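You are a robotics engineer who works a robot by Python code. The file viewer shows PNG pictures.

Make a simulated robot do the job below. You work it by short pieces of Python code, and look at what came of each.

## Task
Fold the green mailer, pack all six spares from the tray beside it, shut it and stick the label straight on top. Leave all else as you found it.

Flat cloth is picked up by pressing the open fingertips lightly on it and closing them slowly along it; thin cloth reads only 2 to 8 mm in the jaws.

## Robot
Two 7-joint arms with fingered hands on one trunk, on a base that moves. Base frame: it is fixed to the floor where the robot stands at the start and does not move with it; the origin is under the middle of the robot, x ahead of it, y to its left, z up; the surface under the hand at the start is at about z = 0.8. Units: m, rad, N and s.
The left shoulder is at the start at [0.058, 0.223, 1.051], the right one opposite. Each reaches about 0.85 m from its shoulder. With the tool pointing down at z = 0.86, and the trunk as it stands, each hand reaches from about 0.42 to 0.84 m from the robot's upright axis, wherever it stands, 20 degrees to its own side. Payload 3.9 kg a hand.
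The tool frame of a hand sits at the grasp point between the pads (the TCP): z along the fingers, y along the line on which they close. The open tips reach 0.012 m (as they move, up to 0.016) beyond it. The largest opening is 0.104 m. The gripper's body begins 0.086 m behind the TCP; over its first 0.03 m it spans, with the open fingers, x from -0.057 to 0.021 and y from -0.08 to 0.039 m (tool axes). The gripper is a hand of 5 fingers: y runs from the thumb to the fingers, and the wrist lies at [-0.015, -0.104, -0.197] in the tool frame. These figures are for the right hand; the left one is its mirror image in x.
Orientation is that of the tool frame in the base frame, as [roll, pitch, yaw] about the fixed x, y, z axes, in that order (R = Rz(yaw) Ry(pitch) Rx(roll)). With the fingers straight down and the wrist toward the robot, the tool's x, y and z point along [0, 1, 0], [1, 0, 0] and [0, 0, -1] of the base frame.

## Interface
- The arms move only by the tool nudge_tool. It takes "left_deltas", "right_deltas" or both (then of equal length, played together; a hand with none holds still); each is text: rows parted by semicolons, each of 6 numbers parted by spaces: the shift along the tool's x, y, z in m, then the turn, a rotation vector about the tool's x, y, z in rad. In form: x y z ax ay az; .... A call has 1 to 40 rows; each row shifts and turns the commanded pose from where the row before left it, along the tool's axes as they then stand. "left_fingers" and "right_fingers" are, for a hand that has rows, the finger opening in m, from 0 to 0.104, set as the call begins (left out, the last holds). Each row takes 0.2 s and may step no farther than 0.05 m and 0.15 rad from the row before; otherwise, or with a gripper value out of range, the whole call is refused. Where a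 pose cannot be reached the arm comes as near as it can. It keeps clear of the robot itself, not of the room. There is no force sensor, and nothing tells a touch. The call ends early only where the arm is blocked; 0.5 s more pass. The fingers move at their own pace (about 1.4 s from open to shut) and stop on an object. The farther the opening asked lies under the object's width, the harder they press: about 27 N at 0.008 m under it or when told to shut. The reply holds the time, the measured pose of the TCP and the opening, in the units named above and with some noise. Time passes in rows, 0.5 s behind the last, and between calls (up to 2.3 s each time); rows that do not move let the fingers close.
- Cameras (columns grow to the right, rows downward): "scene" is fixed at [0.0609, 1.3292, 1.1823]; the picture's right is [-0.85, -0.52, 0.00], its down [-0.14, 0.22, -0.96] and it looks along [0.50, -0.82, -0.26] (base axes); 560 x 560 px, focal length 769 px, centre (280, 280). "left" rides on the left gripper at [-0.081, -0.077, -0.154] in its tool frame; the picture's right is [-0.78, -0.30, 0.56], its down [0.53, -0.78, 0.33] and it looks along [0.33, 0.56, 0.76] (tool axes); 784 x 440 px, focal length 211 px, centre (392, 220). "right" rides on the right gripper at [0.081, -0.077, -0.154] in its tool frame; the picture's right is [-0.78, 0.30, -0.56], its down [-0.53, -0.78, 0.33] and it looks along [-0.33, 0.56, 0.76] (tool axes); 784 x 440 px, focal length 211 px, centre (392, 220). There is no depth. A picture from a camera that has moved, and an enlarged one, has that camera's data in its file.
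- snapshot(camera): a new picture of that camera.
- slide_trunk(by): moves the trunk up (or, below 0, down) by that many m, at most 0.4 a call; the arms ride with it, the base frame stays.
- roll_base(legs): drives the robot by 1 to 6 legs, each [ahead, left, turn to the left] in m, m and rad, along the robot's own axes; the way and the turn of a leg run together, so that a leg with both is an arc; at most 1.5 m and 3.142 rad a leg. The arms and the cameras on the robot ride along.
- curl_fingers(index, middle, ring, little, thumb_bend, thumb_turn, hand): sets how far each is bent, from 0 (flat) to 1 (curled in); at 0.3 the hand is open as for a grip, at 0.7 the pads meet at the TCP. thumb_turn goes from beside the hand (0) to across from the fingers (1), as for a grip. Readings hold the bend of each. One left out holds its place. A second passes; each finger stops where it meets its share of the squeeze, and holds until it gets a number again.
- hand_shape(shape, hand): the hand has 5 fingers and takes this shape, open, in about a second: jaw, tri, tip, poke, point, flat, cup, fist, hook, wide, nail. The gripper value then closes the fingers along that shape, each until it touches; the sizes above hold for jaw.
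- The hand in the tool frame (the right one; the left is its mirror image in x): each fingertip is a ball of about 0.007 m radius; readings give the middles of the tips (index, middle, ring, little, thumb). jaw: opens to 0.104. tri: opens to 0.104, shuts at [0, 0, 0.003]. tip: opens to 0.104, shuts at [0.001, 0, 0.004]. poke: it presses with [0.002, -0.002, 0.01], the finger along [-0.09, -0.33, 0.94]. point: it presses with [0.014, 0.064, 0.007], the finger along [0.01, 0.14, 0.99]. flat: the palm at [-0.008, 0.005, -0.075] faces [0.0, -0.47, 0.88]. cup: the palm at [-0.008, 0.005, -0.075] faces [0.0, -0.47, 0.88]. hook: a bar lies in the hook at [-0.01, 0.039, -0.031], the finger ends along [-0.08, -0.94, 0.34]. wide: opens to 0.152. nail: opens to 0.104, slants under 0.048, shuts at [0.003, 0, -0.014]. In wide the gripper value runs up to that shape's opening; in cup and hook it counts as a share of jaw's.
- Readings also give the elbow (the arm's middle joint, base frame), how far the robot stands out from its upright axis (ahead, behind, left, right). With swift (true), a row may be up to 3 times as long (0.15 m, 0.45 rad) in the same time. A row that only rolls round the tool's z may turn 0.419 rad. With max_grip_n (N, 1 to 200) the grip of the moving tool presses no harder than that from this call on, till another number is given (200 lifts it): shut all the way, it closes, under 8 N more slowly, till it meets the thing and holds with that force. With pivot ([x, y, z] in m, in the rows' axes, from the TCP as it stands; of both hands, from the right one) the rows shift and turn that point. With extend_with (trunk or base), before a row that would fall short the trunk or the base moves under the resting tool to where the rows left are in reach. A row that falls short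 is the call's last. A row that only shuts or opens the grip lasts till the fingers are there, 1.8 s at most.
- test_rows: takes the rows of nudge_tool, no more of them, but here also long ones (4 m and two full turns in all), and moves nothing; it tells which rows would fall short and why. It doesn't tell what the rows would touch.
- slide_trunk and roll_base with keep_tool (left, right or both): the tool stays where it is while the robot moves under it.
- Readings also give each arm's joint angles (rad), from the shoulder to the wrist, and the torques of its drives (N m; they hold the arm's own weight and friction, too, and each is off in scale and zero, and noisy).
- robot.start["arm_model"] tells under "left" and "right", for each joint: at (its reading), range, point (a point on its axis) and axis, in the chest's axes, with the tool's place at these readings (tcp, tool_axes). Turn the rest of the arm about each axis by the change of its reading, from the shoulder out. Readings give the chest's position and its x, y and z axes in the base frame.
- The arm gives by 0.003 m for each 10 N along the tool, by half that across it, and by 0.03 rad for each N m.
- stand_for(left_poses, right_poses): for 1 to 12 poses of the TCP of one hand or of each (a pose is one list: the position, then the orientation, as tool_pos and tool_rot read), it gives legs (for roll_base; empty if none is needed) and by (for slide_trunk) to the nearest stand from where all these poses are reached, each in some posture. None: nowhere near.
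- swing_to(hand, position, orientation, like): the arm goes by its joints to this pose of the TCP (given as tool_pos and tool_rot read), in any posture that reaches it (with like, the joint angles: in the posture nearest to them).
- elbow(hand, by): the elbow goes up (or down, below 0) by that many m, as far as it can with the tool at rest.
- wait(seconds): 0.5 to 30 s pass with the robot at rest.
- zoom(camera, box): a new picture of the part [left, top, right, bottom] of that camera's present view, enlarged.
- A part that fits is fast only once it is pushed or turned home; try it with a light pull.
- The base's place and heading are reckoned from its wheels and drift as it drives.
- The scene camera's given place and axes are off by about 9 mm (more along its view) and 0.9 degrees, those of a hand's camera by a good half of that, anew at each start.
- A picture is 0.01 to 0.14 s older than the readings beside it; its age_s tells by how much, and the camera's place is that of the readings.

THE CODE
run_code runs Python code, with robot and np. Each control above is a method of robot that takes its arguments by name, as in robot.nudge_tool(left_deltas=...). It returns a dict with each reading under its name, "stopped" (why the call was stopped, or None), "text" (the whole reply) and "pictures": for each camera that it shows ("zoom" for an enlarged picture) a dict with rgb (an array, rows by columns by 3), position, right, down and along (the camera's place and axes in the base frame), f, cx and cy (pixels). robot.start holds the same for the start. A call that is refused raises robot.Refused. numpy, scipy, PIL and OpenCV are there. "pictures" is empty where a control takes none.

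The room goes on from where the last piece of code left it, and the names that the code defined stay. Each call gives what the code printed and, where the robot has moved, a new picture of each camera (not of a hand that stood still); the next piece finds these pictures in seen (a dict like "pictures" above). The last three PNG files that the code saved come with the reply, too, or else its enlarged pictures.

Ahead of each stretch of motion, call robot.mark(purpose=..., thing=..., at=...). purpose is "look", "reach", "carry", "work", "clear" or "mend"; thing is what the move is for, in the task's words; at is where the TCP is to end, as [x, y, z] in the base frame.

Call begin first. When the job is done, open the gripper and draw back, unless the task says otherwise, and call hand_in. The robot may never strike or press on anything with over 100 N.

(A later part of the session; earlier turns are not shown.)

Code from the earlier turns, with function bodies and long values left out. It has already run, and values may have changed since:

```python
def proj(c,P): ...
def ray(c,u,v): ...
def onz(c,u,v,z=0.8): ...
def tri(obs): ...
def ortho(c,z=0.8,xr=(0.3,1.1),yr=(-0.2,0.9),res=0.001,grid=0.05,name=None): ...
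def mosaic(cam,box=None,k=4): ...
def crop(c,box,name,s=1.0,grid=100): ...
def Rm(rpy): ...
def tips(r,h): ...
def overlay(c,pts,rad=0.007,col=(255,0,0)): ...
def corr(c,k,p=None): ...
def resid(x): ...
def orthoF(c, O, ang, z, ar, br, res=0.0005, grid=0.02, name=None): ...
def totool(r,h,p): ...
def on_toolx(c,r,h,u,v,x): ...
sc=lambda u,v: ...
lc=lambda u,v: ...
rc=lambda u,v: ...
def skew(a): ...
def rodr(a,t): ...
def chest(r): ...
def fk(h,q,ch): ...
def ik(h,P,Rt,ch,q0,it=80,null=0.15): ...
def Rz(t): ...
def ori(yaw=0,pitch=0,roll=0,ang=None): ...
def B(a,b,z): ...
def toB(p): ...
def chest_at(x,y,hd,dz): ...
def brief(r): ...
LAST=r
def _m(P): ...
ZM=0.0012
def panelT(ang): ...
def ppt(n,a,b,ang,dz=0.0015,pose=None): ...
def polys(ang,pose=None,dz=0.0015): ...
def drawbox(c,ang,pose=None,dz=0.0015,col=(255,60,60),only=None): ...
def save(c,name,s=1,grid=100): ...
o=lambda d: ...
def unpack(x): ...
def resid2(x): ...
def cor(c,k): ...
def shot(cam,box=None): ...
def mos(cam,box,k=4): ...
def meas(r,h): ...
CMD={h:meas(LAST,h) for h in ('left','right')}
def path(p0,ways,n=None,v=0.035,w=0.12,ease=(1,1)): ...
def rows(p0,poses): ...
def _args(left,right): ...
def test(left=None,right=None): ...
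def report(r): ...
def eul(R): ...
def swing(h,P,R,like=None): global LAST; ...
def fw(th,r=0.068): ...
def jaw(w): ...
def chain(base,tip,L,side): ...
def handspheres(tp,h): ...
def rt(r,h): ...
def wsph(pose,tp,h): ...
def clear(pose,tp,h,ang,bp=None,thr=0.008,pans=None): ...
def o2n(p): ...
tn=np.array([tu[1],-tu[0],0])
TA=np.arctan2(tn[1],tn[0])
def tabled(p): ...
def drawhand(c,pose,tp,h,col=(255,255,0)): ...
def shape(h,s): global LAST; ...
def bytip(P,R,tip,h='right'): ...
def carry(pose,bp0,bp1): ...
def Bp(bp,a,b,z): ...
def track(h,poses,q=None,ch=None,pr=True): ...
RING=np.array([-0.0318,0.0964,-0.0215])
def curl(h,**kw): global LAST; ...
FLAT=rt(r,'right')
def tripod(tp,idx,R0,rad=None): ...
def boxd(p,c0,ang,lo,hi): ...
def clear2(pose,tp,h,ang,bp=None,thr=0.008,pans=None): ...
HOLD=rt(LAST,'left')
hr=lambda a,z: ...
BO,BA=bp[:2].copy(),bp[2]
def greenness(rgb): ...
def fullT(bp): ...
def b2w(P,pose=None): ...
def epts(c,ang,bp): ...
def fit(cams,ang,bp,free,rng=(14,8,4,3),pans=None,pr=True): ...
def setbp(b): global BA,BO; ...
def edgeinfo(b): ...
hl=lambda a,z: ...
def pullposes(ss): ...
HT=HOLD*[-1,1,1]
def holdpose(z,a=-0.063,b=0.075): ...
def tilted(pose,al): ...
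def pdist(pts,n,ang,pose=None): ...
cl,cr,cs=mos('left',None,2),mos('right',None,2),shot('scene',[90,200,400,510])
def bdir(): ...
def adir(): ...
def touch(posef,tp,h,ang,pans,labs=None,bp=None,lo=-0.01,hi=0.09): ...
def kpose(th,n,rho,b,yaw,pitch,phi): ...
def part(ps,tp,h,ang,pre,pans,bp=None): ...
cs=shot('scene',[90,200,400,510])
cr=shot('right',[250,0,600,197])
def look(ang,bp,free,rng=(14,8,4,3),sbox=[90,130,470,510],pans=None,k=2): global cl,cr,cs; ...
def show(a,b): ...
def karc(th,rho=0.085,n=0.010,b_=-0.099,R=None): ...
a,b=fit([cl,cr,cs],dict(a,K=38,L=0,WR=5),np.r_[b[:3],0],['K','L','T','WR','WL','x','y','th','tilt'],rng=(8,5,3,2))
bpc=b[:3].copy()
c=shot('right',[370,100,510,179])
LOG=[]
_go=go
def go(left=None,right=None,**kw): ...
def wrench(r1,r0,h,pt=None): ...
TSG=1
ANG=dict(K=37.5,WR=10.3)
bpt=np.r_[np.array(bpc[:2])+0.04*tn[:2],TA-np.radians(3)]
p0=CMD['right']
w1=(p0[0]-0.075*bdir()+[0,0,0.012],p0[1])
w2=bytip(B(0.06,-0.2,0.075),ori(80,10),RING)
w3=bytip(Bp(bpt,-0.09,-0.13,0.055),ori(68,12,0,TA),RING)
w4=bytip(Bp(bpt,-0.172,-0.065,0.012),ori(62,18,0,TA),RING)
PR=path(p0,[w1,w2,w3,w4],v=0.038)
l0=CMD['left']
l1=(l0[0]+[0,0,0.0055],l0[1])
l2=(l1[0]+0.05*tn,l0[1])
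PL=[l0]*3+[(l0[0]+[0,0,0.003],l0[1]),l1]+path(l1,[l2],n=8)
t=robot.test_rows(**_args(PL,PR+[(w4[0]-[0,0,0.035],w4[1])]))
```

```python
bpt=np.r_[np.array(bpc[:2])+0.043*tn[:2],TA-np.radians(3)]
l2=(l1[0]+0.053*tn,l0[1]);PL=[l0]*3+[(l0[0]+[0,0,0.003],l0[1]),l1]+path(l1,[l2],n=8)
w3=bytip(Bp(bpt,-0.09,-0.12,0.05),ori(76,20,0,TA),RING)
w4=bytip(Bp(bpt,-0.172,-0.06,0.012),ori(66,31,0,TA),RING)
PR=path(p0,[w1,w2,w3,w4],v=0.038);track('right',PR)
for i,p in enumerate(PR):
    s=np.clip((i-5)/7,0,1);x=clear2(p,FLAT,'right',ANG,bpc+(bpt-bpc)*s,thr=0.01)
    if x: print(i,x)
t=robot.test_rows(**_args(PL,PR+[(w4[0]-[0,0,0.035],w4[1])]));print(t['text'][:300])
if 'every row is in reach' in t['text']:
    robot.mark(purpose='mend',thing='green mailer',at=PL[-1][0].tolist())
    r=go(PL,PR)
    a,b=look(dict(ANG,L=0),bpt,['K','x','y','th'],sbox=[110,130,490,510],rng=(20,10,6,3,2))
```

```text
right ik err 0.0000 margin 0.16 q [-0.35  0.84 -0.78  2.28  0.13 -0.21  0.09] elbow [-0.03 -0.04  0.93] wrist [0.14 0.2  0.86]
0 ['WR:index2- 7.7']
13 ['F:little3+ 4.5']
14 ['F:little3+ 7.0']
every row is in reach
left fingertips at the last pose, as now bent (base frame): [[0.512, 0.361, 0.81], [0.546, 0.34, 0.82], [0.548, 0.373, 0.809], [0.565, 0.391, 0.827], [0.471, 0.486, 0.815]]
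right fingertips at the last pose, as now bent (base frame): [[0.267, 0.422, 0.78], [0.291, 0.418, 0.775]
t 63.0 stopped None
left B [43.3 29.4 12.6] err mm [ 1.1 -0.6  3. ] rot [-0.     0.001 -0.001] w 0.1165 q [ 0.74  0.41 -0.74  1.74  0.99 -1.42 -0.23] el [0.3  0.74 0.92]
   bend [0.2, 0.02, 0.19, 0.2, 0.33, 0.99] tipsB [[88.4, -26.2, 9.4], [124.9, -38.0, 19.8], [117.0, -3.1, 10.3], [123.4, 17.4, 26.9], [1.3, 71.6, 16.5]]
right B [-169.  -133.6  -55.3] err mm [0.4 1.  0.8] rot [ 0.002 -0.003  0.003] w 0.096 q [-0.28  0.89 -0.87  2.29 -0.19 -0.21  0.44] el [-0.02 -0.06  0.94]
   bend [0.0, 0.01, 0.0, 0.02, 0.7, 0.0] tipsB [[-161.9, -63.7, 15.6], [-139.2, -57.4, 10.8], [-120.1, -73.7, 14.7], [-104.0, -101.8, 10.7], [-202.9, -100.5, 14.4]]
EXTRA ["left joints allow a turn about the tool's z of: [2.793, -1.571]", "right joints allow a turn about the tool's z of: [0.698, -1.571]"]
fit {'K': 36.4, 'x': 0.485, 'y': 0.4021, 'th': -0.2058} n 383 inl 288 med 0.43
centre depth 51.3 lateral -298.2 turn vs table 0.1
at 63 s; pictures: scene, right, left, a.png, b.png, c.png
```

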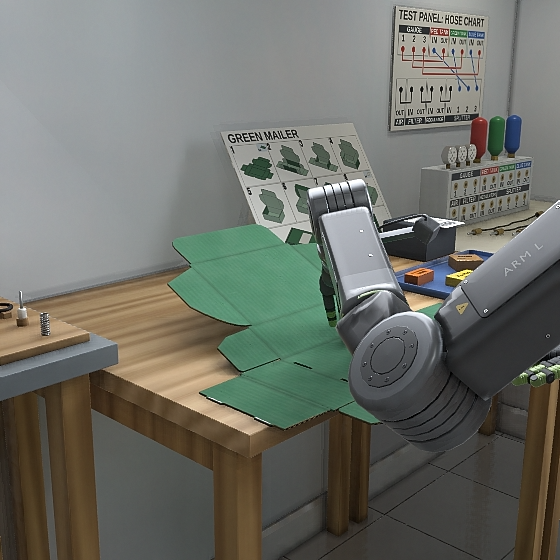

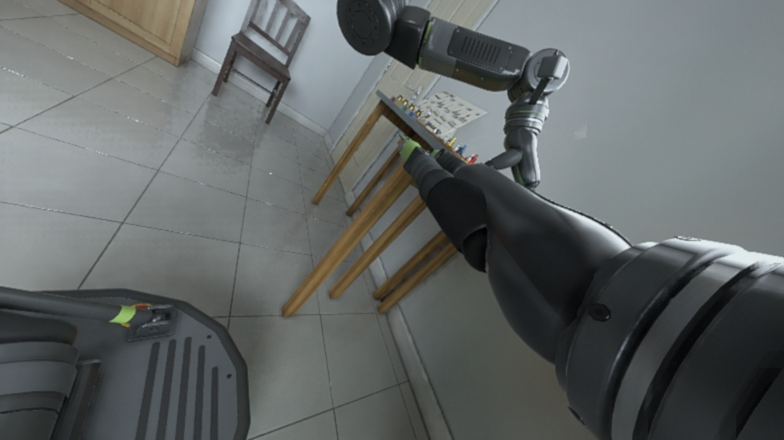

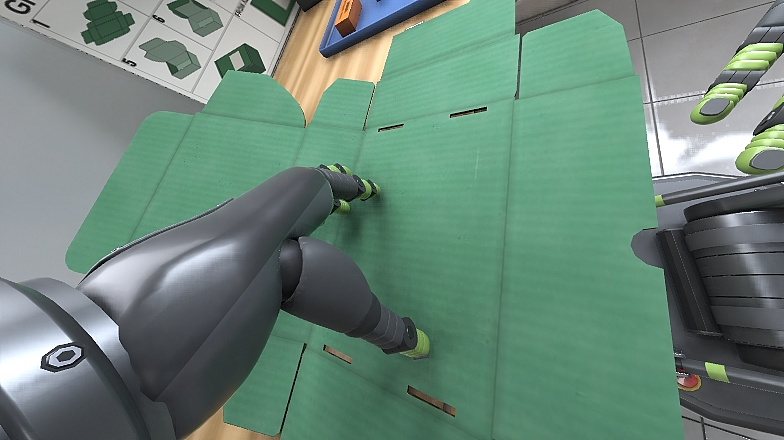

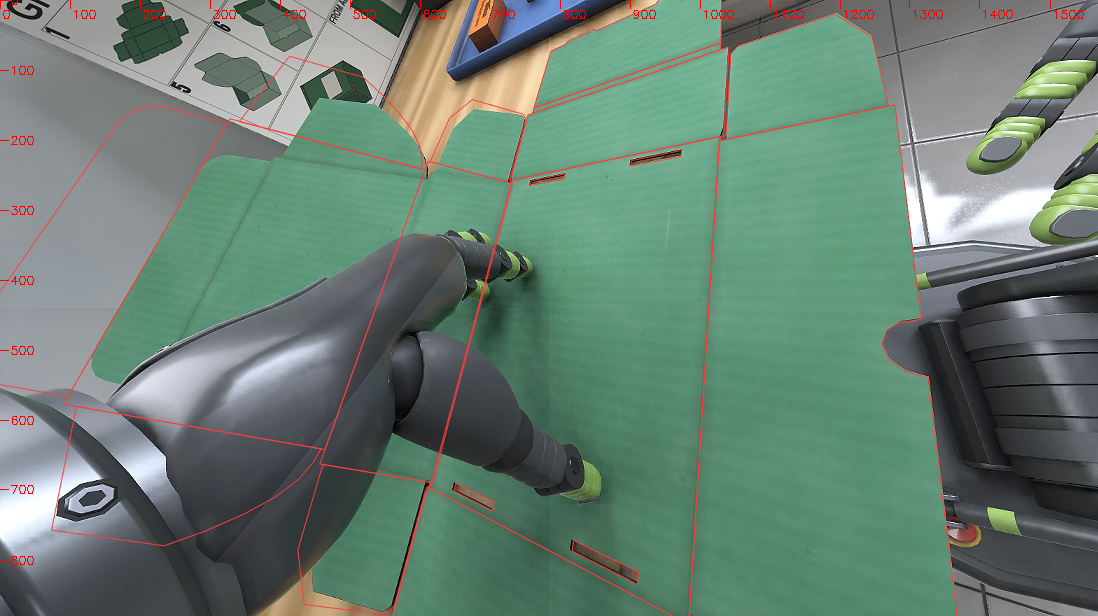

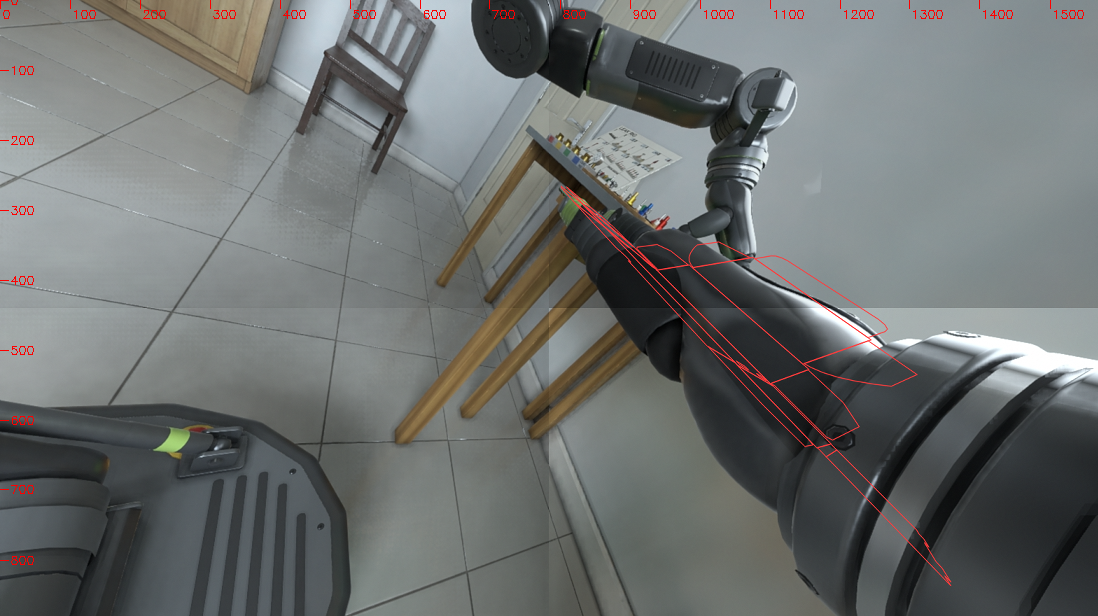

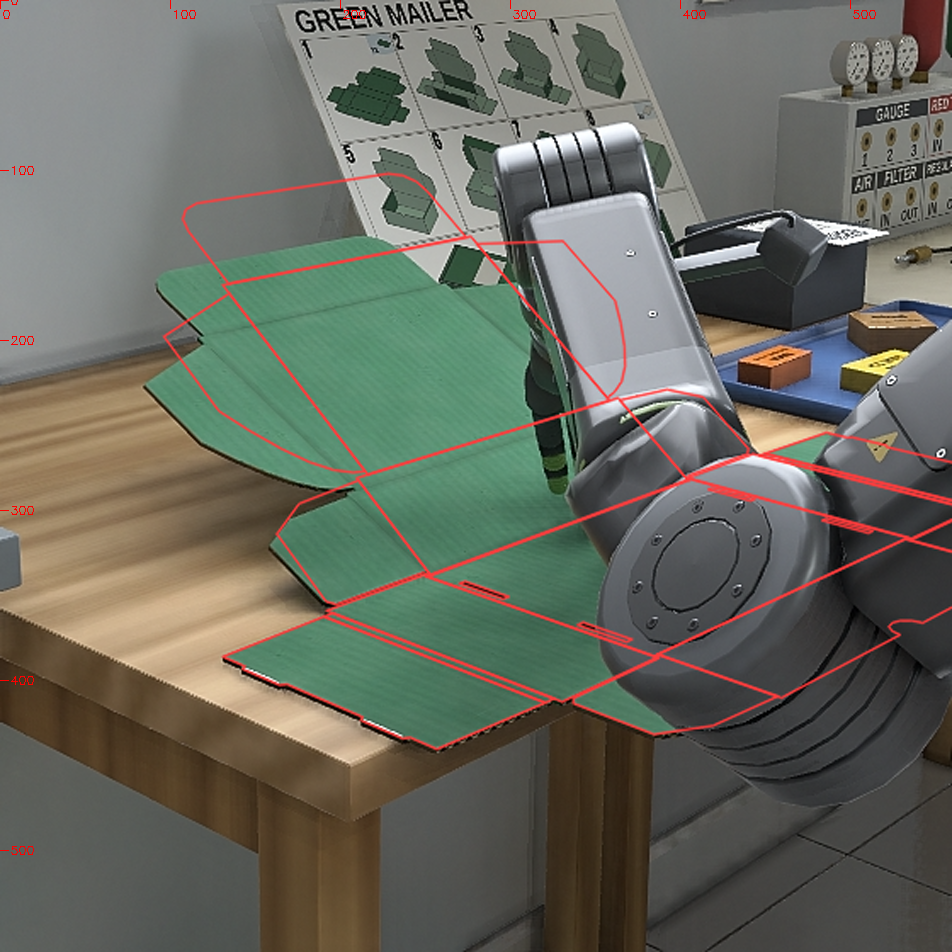

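```python
a,b=fit([cl,cs],dict(a,K=23),b,['K','L','T','WR','x','y','th','F'],rng=(12,6,3,2));edgeinfo(b)
setbp(b);bpc=b[:3].copy();ANG=dict(a)
print((toB(tips(LAST,'left'))*1000).round().tolist(),LAST['left_joint torques'],clear(meas(LAST,'left'),HOLD,'left',a,b))
# holder for the front wall
Rh=tripod(HT,(0,2,4),ori(-90),rad=[0,0,0.0005])
def holdpose(z,a=0.018,b=0.085): return (B(a,b,z)-Rh@HT[4],Rh)
HP=holdpose(0.001);print((toB(HT@Rh.T+HP[0])*1000).round().tolist())
def fpose(th,n,rho,b,yaw,pitch,phi=0,tip=RING):
    t=np.radians(th);R=rodr(bdir(),np.radians(phi))@ori(yaw,pitch)
    return bytip(B(-0.0763-rho*np.cos(t)-n*np.sin(t),b,ZM+rho*np.sin(t)-n*np.cos(t)),R,tip)
RING=FLAT[2];FP=[];q=None
FT=[(0,.058,-.06,64,31,0),(12,.058,-.06,62,31,0),(26,.057,-.06,60,30,0),(42,.056,-.06,57,27,0),(58,.055,-.06,54,22,0),(75,.054,-.06,52,17,0),(92,.054,-.06,51,12,0),(110,.054,-.06,50,6,0),(127,.054,-.06,50,0,0),(143,.054,-.06,50,-5,0),(158,.054,-.06,50,-8,0)]
def hh(pl,tl,pr,tr):
    p,r1,l=wsph(pl,tl,'left');q_,r2,m=wsph(pr,tr,'right');D=np.linalg.norm(p[:,None]-q_[None],axis=-1)-r1[:,None]-r2[None];i,j=np.unravel_index(D.argmin(),D.shape);return '%s-%s %.0f'%(l[i],m[j],D[i,j]*1000)
for th,rho,b_,yaw,pitch,phi in FT:
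    f=lambda n:fpose(th,n,rho,b_,yaw,pitch,phi)
    n=touch(f,FLAT,'right',{'F':th},['F','eFR'],hi=0.05);ps=f(n);FP.append(ps)
    print(th,round(n*1000,1),clear2(ps,FLAT,'right',dict(ANG,F=th),thr=0.006),clear(HP,HOLD,'left',{'F':th},pans=['F','eFL']),hh(HP,HOLD,ps,FLAT))
    q=track('right',[ps],q)
```

```text
fit {'K': 25.7, 'L': -0.1, 'T': 0.1, 'WR': 10.4, 'x': 0.4855, 'y': 0.4022, 'th': -0.2076, 'F': 0.9} n 555 inl 476 med 0.28
centre depth 51.7 lateral -298.0 turn vs table -0.0
[[38.0, -31.0, 9.0], [72.0, -49.0, 20.0], [70.0, -13.0, 10.0], [80.0, 6.0, 27.0], [-31.0, 80.0, 16.0]] [14.01, -0.08, 3.96, 4.74, 0.16, 0.65, -0.04] ['base:ring3+ -0.4', 'K:ring3+ 1.7', 'table:ring3 2.3']
[[10.0, -48.0, 1.0], [30.0, -80.0, 11.0], [47.0, -50.0, 1.0], [66.0, -40.0, 18.0], [18.0, 85.0, 1.0]]
0 30.0 ['F:ring1- -0.2'] ['table:index3 -7.3'] index3-little3 131
right ik err 0.0000 margin 0.41 q [-0.19  0.87 -0.86  2.1  -0.15 -0.08  0.48] elbow [-0.   -0.05  0.93] wrist [0.17 0.17 0.82]
12 23.0 ['F:ring2- -0.1'] ['table:index3 -7.3'] index3-little3 133
right ik err 0.0000 margin 0.33 q [-0.26  0.87 -0.8   2.19 -0.17 -0.15  0.48] elbow [-0.02 -0.05  0.93] wrist [0.16 0.18 0.84]
26 18.5 ['F:ring2- -0.0'] ['table:index3 -7.3'] index3-little3 132
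right ik err 0.0000 margin 0.24 q [-0.28  0.87 -0.78  2.27 -0.17 -0.26  0.49] elbow [-0.02 -0.05  0.93] wrist [0.15 0.19 0.86]
42 14.5 ['F:ring2- -0.3'] ['table:index3 -7.3'] index2-ring3 124
right ik err 0.0000 margin 0.14 q [-0.25  0.87 -0.79  2.38 -0.16 -0.44  0.5 ] elbow [-0.01 -0.05  0.93] wrist [0.15 0.2  0.89]
58 12.5 ['F:little3- -0.0'] ['table:index3 -7.3'] index1-ring3 114
right ik err 0.0000 margin 0.04 q [-0.16  0.85 -0.83  2.48 -0.09 -0.69  0.5 ] elbow [ 0.   -0.05  0.92] wrist [0.16 0.21 0.93]
75 12.0 ['F:little3- -0.0'] ['table:index3 -7.3'] index1-ring3 100
right ik err 0.0284 margin 0.01 q [-0.04  0.82 -0.85  2.5   0.03 -0.92  0.49] elbow [ 0.03 -0.04  0.91] wrist [0.18 0.22 0.95]
92 10.5 ['F:little3- -0.0'] ['table:index3 -7.3'] index1-ring3 85
right ik err 0.0434 margin 0.01 q [ 0.1   0.77 -0.85  2.5   0.17 -1.13  0.47] elbow [ 0.07 -0.03  0.9 ] wrist [0.21 0.23 0.97]
110 8.5 ['F:ring3- -0.2'] ['table:index3 -7.3'] index1-ring3 67
right ik err 0.0258 margin 0.01 q [ 0.26  0.71 -0.85  2.5   0.33 -1.33  0.47] elbow [ 0.11 -0.02  0.9 ] wrist [0.23 0.24 1.  ]
127 8.0 ['F:ring3- -0.1'] ['table:index3 -7.3'] index1-ring3 51
right ik err 0.0000 margin 0.03 q [ 0.4   0.67 -0.86  2.49  0.47 -1.47  0.49] elbow [ 0.15 -0.01  0.9 ] wrist [0.26 0.24 1.02]
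143 7.5 ['F:ring3- -0.1'] ['table:index3 -7.3'] index2-ring3 38
right ik err 0.0000 margin 0.09 q [ 0.52  0.65 -0.9   2.42  0.58 -1.55  0.51] elbow [ 0.18 -0.01  0.91] wrist [0.28 0.25 1.03]
158 9.0 ['F:middle3- -0.1'] ['table:index3 -7.3'] index2-ring3 29
right ik err 0.0000 margin 0.15 q [ 0.6   0.65 -0.95  2.37  0.63 -1.56  0.53] elbow [ 0.19 -0.01  0.92] wrist [0.3  0.25 1.03]
at 63 s; pictures: none, as the robot has not moved
```

```python
FT=[(0,.058,-.06,64,31,0),(12,.058,-.06,62,31,0),(26,.057,-.06,60,31,0),(42,.056,-.06,59,31,0),(58,.055,-.06,59,30,0),(75,.054,-.06,60,28,0),(92,.054,-.06,61,24,0),(110,.054,-.06,61,18,0),(127,.054,-.06,60,11,0),(143,.054,-.06,58,4,0),(157,.054,-.06,56,-2,0)]
FP=[];q=None
for th,rho,b_,yaw,pitch,phi in FT:
    f=lambda n:fpose(th,n,rho,b_,yaw,pitch,phi)
    n=touch(f,FLAT,'right',{'F':th},['F','eFR'],hi=0.05);ps=f(n);FP.append(ps)
    print(th,round(n*1000,1),clear2(ps,FLAT,'right',dict(ANG,F=th),thr=0.006),hh(HP,HOLD,ps,FLAT))
HP=holdpose(-0.001)
PL=path(CMD['left'],[(CMD['left'][0]+[-0.008,0,0.012],CMD['left'][1]),holdpose(0.018)],n=7)+[holdpose(0.009),holdpose(0.003),HP]
below=(FP[0][0]-0.04*adir()-[0,0,0.004],FP[0][1])
PR=path(CMD['right'],[below,(FP[0][0]-[0,0,0.005],FP[0][1])],n=10)
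for p in PR: print(clear2(p,FLAT,'right',ANG,thr=0.005),end='')
PR2=path(PR[-1],FP[:7],n=13);PR3=path(FP[6],FP[7:],n=9)
track('right',PR+PR2+PR3)
t=robot.test_rows(**_args(PL,PR+PR2+PR3));print(t['text'][:300])
if 'every row is in reach' in t['text']:
    robot.mark(purpose='work',thing='front wall of the green mailer',at=PR2[-1][0].tolist())
    r=go(PL,PR+PR2);print(r['left_joint torques'],r['right_joint torques'])
    a,b=look(dict(ANG,F=90),bpc,['F','K','x','y','th'],sbox=[110,130,490,510],rng=(14,8,4,2))
```

```text
0 30.0 ['F:ring1- -0.2'] index3-little3 131
12 23.0 ['F:ring2- -0.1'] index3-little3 133
26 18.0 ['F:ring2- -0.2'] index3-little3 131
42 14.0 ['F:ring2- -0.1'] index2-ring3 124
58 13.0 ['F:little3- -0.1'] index1-ring3 114
75 15.0 ['F:little3- -0.1'] index1-ring3 103
92 16.0 ['F:little3- -0.2'] index1-ring3 90
110 14.5 ['F:little3- -0.2'] index1-ring3 72
127 10.5 ['F:little3- -0.3'] index1-ring3 53
143 7.5 ['F:ring3- -0.0'] index2-ring3 39
157 7.0 ['F:middle3- -0.2'] index2-ring3 29
[][][][][][][][][]['F:ring1- 4.8']right ik err 0.0000 margin 0.07 q [ 0.67  0.83 -1.08  2.36  0.65 -1.24  0.49] elbow [ 0.18 -0.05  0.96] wrist [0.29 0.23 1.01]
every row is in reach
left fingertips at the last pose, as now bent (base frame): [[0.486, 0.353, 0.8], [0.498, 0.317, 0.811], [0.522, 0.342, 0.801], [0.542, 0.348, 0.819], [0.521, 0.48, 0.803]]
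right fingertips at the last pose, as now bent (base frame): [[0.414, 0.38, 0.833], [0.433, 0.37, 0.822],
t 68.1 stopped None
left B [19.  20.9  6.9] err mm [ 0.9 -4.   8.8] rot [-0.01   0.008 -0.009] w 0.1229 q [ 0.88  0.32 -0.81  1.43  1.29 -1.51 -0.93] el [0.33 0.71 0.95]
   bend [0.18, 0.02, 0.18, 0.2, 0.18, 1.0] tipsB [[12.4, -54.0, 9.0], [29.6, -84.1, 18.2], [49.7, -55.2, 9.6], [67.1, -43.2, 25.5], [19.7, 83.2, 9.4]]
right B [-159.  -115.2   -2.9] err mm [-2.3 -1.2  0.2] rot [-0.002 -0.    -0.005] w 0.096 q [ 0.1   1.03 -0.94  2.43  0.12 -0.52  0.52] el [ 0.06 -0.09  0.96]
   bend [0.0, 0.01, 0.0, 0.0, 0.7, 0.0] tipsB [[-131.0, -42.3, 59.3], [-107.7, -42.5, 53.2], [-91.4, -61.7, 59.7], [-83.8, -95.2, 68.4], [-179.8, -67.6, 63.5]]
EXTRA ["left joints allow a turn about the tool's z of: [2.094, -2.443]", "right joints allow a turn about the tool's z of: [1.047, -0.873]"]
[10.97, 1.68, 1.42, 2.28, -0.24, -0.6, -0.06] [5.66, 5.04, 5.85, 6.06, -0.62, 1.29, 0.1]
fit {'F': 85.7, 'K': 25.7, 'x': 0.489, 'y': 0.401, 'th': -0.1885} n 640 inl 449 med 0.65
centre depth 55.4 lateral -298.4 turn vs table 1.1
at 68 s; pictures: scene, right, left, a.png, b.png, c.png
```

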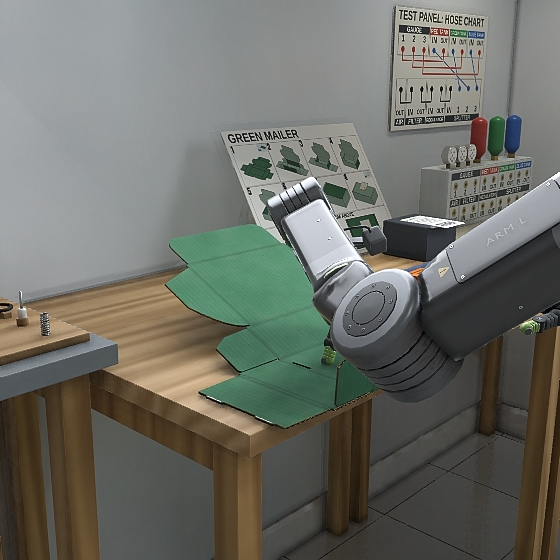

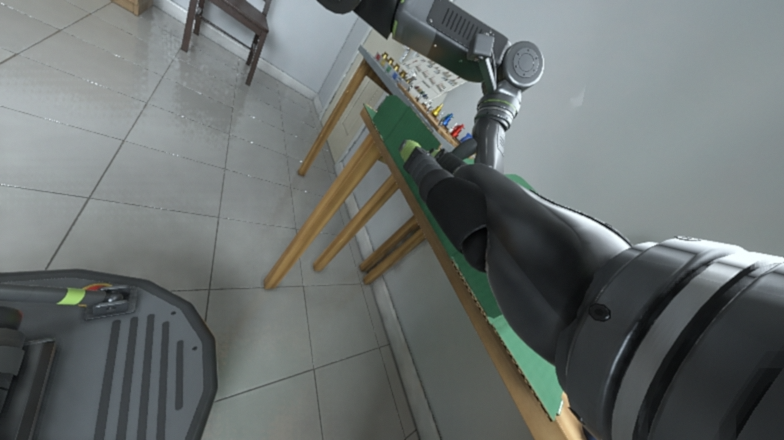

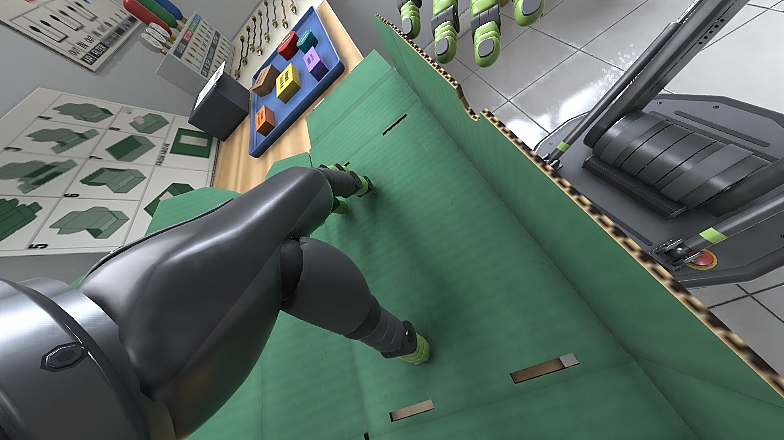

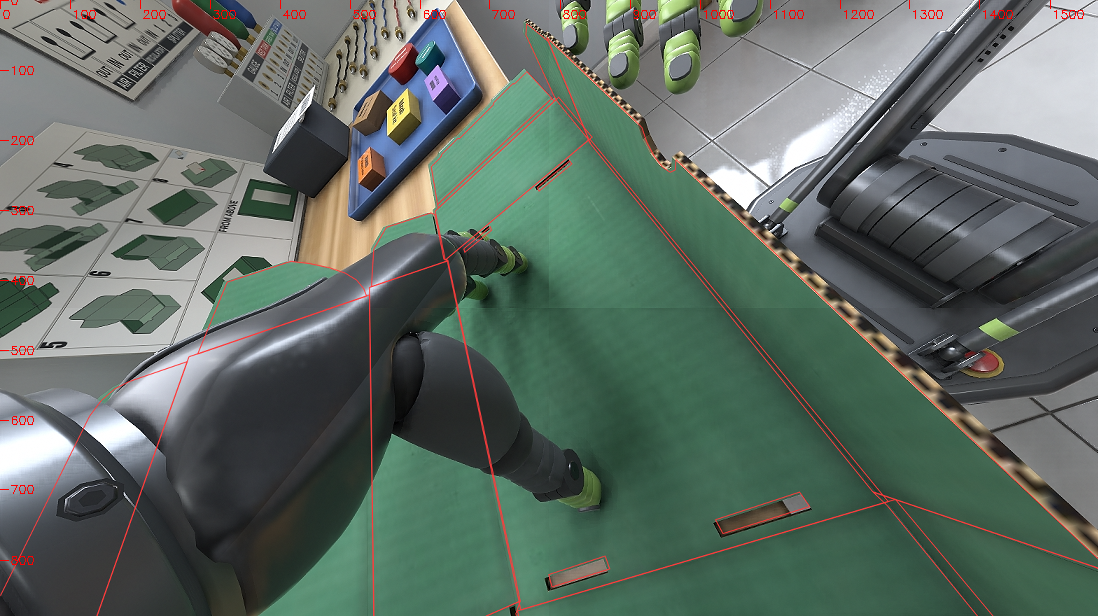

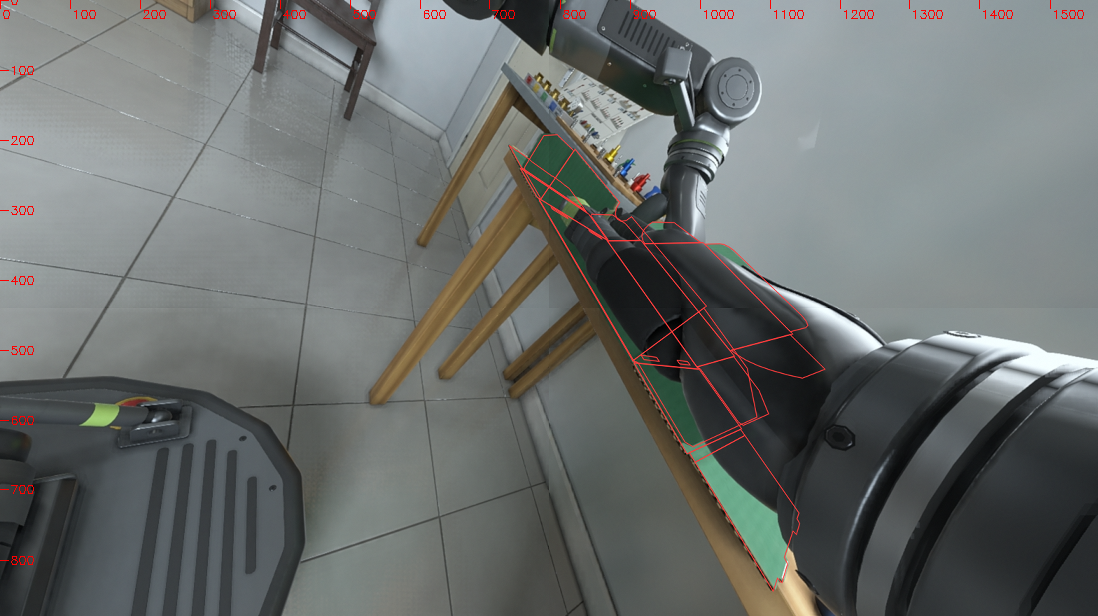

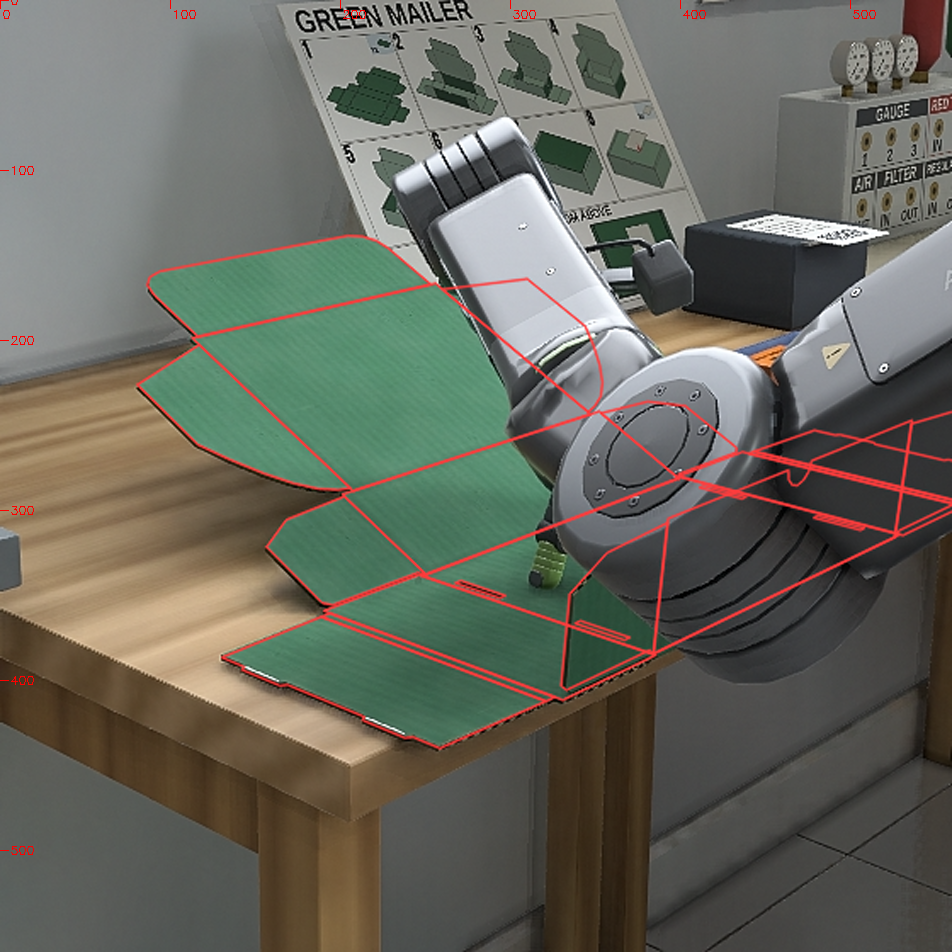

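```python
setbp(b);bpc=b[:3].copy();ANG=dict(a)
FT=[(97,.048,-.06,60,24,6),(112,.049,-.06,59,20,10),(128,.051,-.06,57,14,12),(144,.053,-.06,55,8,12),(160,.054,-.06,53,3,10)]
FP=[]
for th,rho,b_,yaw,pitch,phi in FT:
    f=lambda n:fpose(th,n,rho,b_,yaw,pitch,phi)
    n=touch(f,FLAT,'right',{'F':th},['F','eFR'],hi=0.05);ps=f(n);FP.append(ps)
    T_=toB(FLAT@ps[1].T+ps[0]);t_=np.radians(th)
    print(th,round(n*1000,1),clear2(ps,FLAT,'right',dict(ANG,F=th),thr=0.006),hh(meas(LAST,'left'),HOLD,ps,FLAT),'rho',((-(T_[:4,0]+.0763)*np.cos(t_)+T_[:4,2]*np.sin(t_))*1000).round(),clear(meas(LAST,'left'),HOLD,'left',{'F':th},pans=['F','eFL'],thr=0.015))
PR=path(CMD['right'],FP,n=10);track('right',PR)
t=robot.test_rows(**_args(None,PR));print(t['text'][:100])
if 'every row is in reach' in t['text']:
    robot.mark(purpose='work',thing='front wall of the green mailer',at=PR[-1][0].tolist())
    r=go(None,PR);print(r['left_joint torques'],r['right_joint torques'])
    a,b=look(dict(ANG,F=155),bpc,['F','x','y','th'],sbox=[110,130,490,510],rng=(14,8,4,2))
```

```text
97 15.5 ['F:little3- -0.1'] index1-ring3 80 rho [51. 51. 51. 50.] ['table:thumb3 -0.8']
112 14.0 ['F:little3- -0.5'] index1-ring3 66 rho [45. 49. 52. 54.] ['table:thumb3 -0.8']
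128 11.0 ['F:little3- -0.4'] index1-ring3 49 rho [38. 47. 54. 59.] ['table:thumb3 -0.8']
144 7.5 ['F:ring3- -0.3'] index2-ring3 32 rho [31. 46. 56. 62.] ['table:thumb3 -0.8']
160 7.0 ['F:ring3- -0.3'] index2-ring3 21 rho [25. 45. 56. 62.] ['F:index2+ 8.3', 'table:thumb3 -0.8']
right ik err 0.0000 margin 0.10 q [ 0.71  0.85 -1.09  2.3   0.82 -1.15  0.52] elbow [ 0.19 -0.06  0.97] wrist [0.31 0.21 1.01]
every row is in reach
right fingertips at the last pose, as now bent (base frame): [[0.421, 0.378, 0
t 70.7 stopped None
left B [17.  23.2  5.8] err mm [ 2.1 -1.9  7.7] rot [-0.01   0.012 -0.005] w 0.1235 q [ 0.88  0.32 -0.81  1.43  1.29 -1.51 -0.93] el [0.33 0.71 0.95]
   bend [0.17, 0.02, 0.18, 0.2, 0.18, 1.0] tipsB [[11.2, -53.0, 7.6], [25.2, -82.0, 17.1], [45.4, -53.8, 7.9], [63.6, -42.0, 24.6], [19.5, 85.6, 8.8]]
right B [-117.6 -116.6   21.5] err mm [-3.6  0.2  7. ] rot [-0.045 -0.012 -0.016] w 0.096 q [ 0.67  0.88 -1.06  2.34  0.79 -1.12  0.51] el [ 0.18 -0.06  0.97]
   bend [0.0, 0.01, 0.0, 0.0, 0.7, 0.0] tipsB [[-66.1, -35.1, 47.2], [-46.4, -40.3, 34.5], [-35.1, -54.3, 42.0], [-24.7, -91.4, 49.3], [-111.8, -50.7, 73.7]]
EXTRA ["right joints allow a turn about the tool's z of: [1.047, -3.84]"]
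[11.02, -0.51, 1.33, 2.46, 0.2, -0.39, 0.04] [8.82, 3.22, 4.96, -0.38, -0.7, -0.05, 0.22]
fit {'F': 144.7, 'x': 0.4908, 'y': 0.4015, 'th': -0.1748} n 722 inl 418 med 0.73
centre depth 57.0 lateral -297.5 turn vs table 1.9
at 71 s; pictures: scene, right, a.png, b.png, c.png
```

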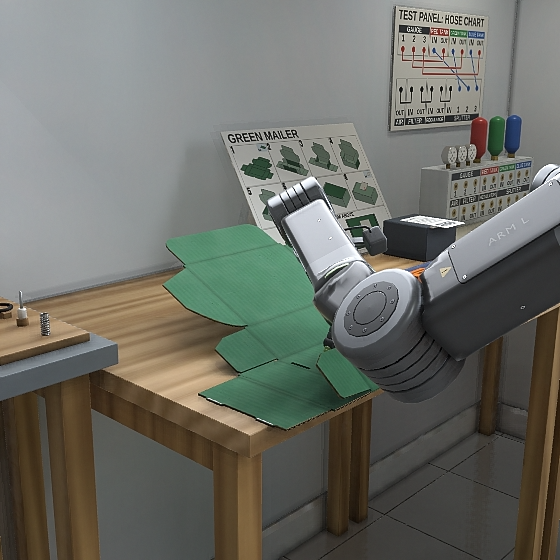

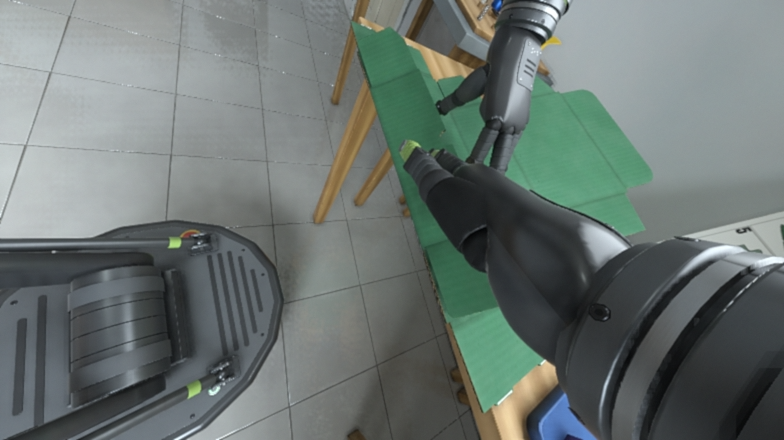

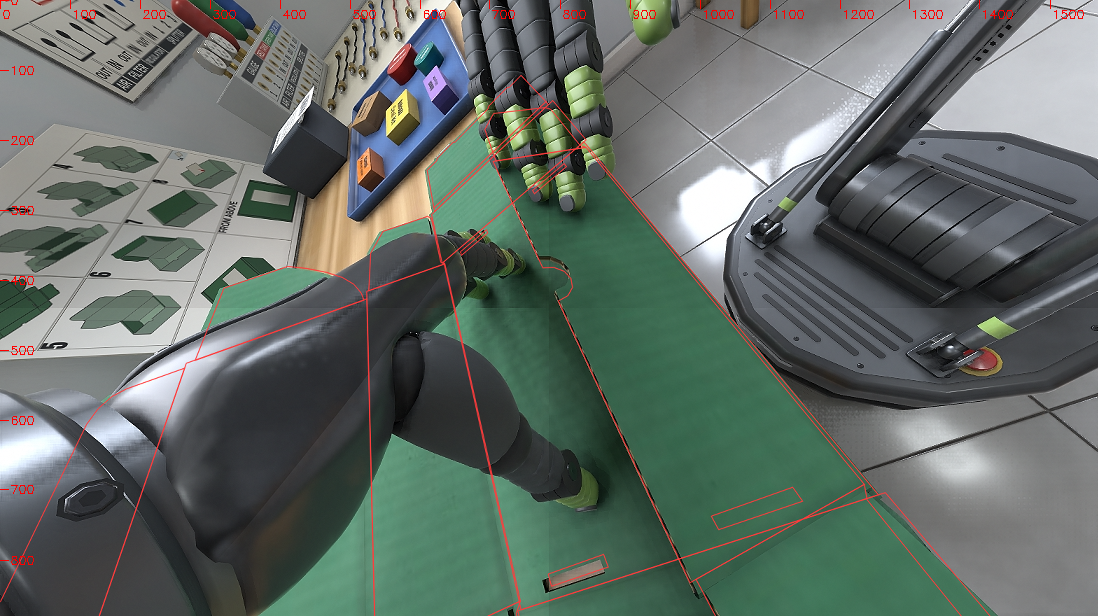

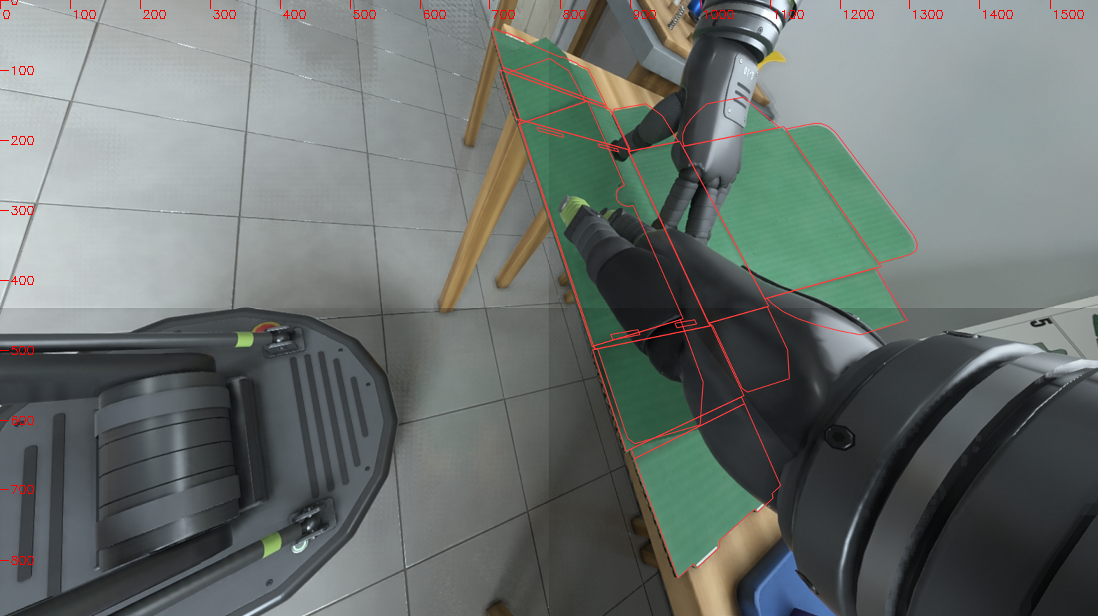

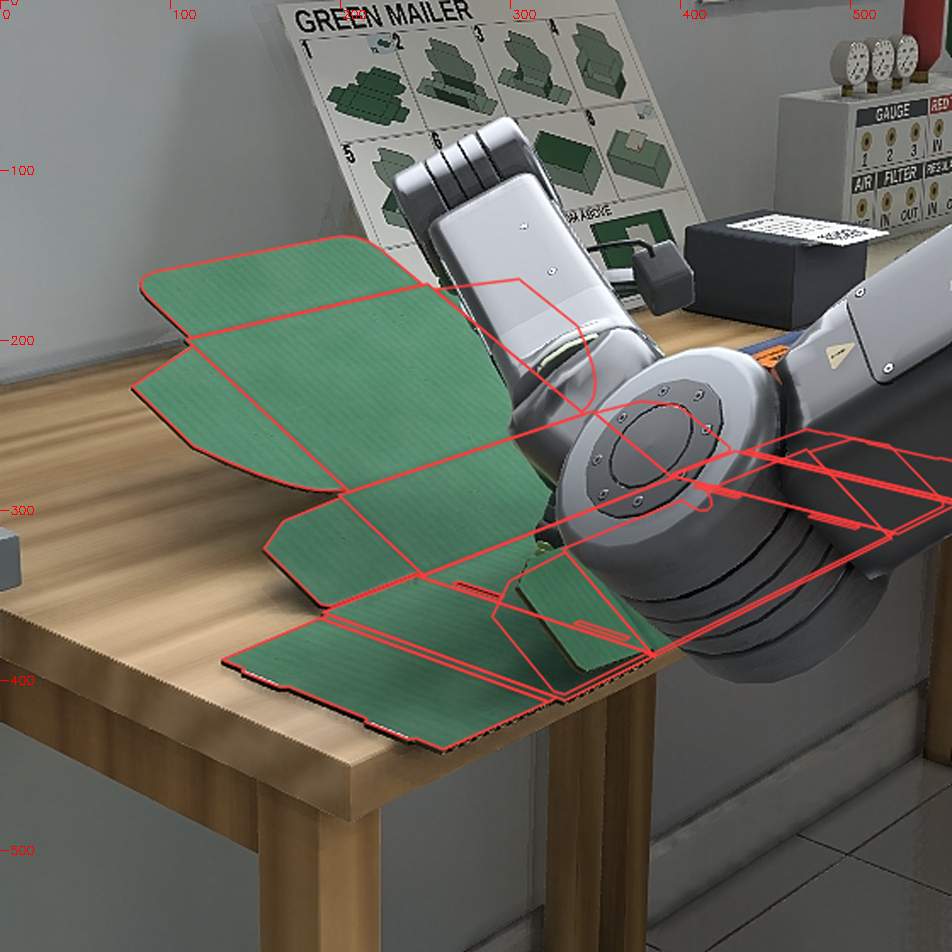

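```python
a2,_=fit([cs,cr,cl],dict(a,eFL=-20),b,['F','eFL','eFR'],rng=(14,8,4,2))
setbp(b);bpc=b[:3].copy();ANG=dict(a)
ways=[]
for th,rho,b_,yaw,pitch,phi in [(135,.052,-.06,57,13,12),(110,.049,-.06,59,22,9),(85,.05,-.06,61,28,4),(62,.052,-.06,62,32,0)]:
    f=lambda n:fpose(th,n,rho,b_,yaw,pitch,phi)
    ways.append(f(touch(f,FLAT,'right',{'F':th},['F','eFR'],hi=0.05)))
PR=path(CMD['right'],ways,n=8);track('right',PR)
t=robot.test_rows(**_args(None,PR));print(t['text'][:100])
if 'every row is in reach' in t['text']:
    robot.mark(purpose='clear',thing='front wall of the green mailer',at=PR[-1][0].tolist())
    r=go(None,PR);print(r['left_joint torques'],r['right_joint torques'])
    a,b=look(dict(ANG,F=75),bpc,['F','eFL','x','y','th'],sbox=[110,130,490,510],rng=(25,14,8,4,2))
    print(clear(meas(LAST,'right'),FLAT,'right',a,b,thr=0.04))
```

```text
fit {'F': 144.6, 'eFL': -14.2, 'eFR': 33.0} n 743 inl 441 med 0.7
right ik err 0.0000 margin 0.11 q [-0.06  0.99 -0.86  2.28  0.01 -0.21  0.49] elbow [ 0.03 -0.08  0.95] wrist [0.19 0.16 0.88]
every row is in reach
right fingertips at the last pose, as now bent (base frame): [[0.333, 0.387, 0
t 72.8 stopped None
left B [15.5 22.3  6. ] err mm [ 1.8 -1.7  7.9] rot [-0.012  0.013  0.001] w 0.1231 q [ 0.88  0.32 -0.81  1.43  1.29 -1.51 -0.94] el [0.33 0.71 0.95]
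   bend [0.17, 0.02, 0.19, 0.2, 0.18, 1.0] tipsB [[6.7, -52.3, 7.9], [21.6, -83.0, 17.5], [43.2, -53.3, 7.3], [60.7, -43.7, 25.0], [19.1, 85.2, 8.5]]
right B [-176.2 -107.8  -28.6] err mm [-1.6 -0.6  0.4] rot [-0.002  0.002 -0.002] w 0.096 q [-0.09  0.99 -0.84  2.28  0.03 -0.2   0.46] el [ 0.03 -0.07  0.96]
   bend [0.0, 0.01, 0.0, 0.0, 0.7, 0.0] tipsB [[-153.7, -42.9, 43.8], [-130.0, -42.0, 39.3], [-114.6, -61.5, 46.1], [-106.4, -93.5, 41.0], [-202.1, -69.0, 41.6]]
EXTRA ["right joints allow a turn about the tool's z of: [1.222, -4.538]"]
[10.94, 1.42, 1.86, 1.86, -0.46, -0.22, 0.07] [2.85, 4.98, 3.94, 5.82, -0.17, 1.28, -0.07]
fit {'F': 71.2, 'eFL': -1.3, 'x': 0.4914, 'y': 0.4023, 'th': -0.1725} n 548 inl 447 med 0.47
centre depth 57.4 lateral -296.6 turn vs table 2.0
['base:little3+ 39.8', 'F:little3- 9.2', 'eFR:little2- 17.6']
at 73 s; pictures: scene, right, a.png, b.png, c.png
```

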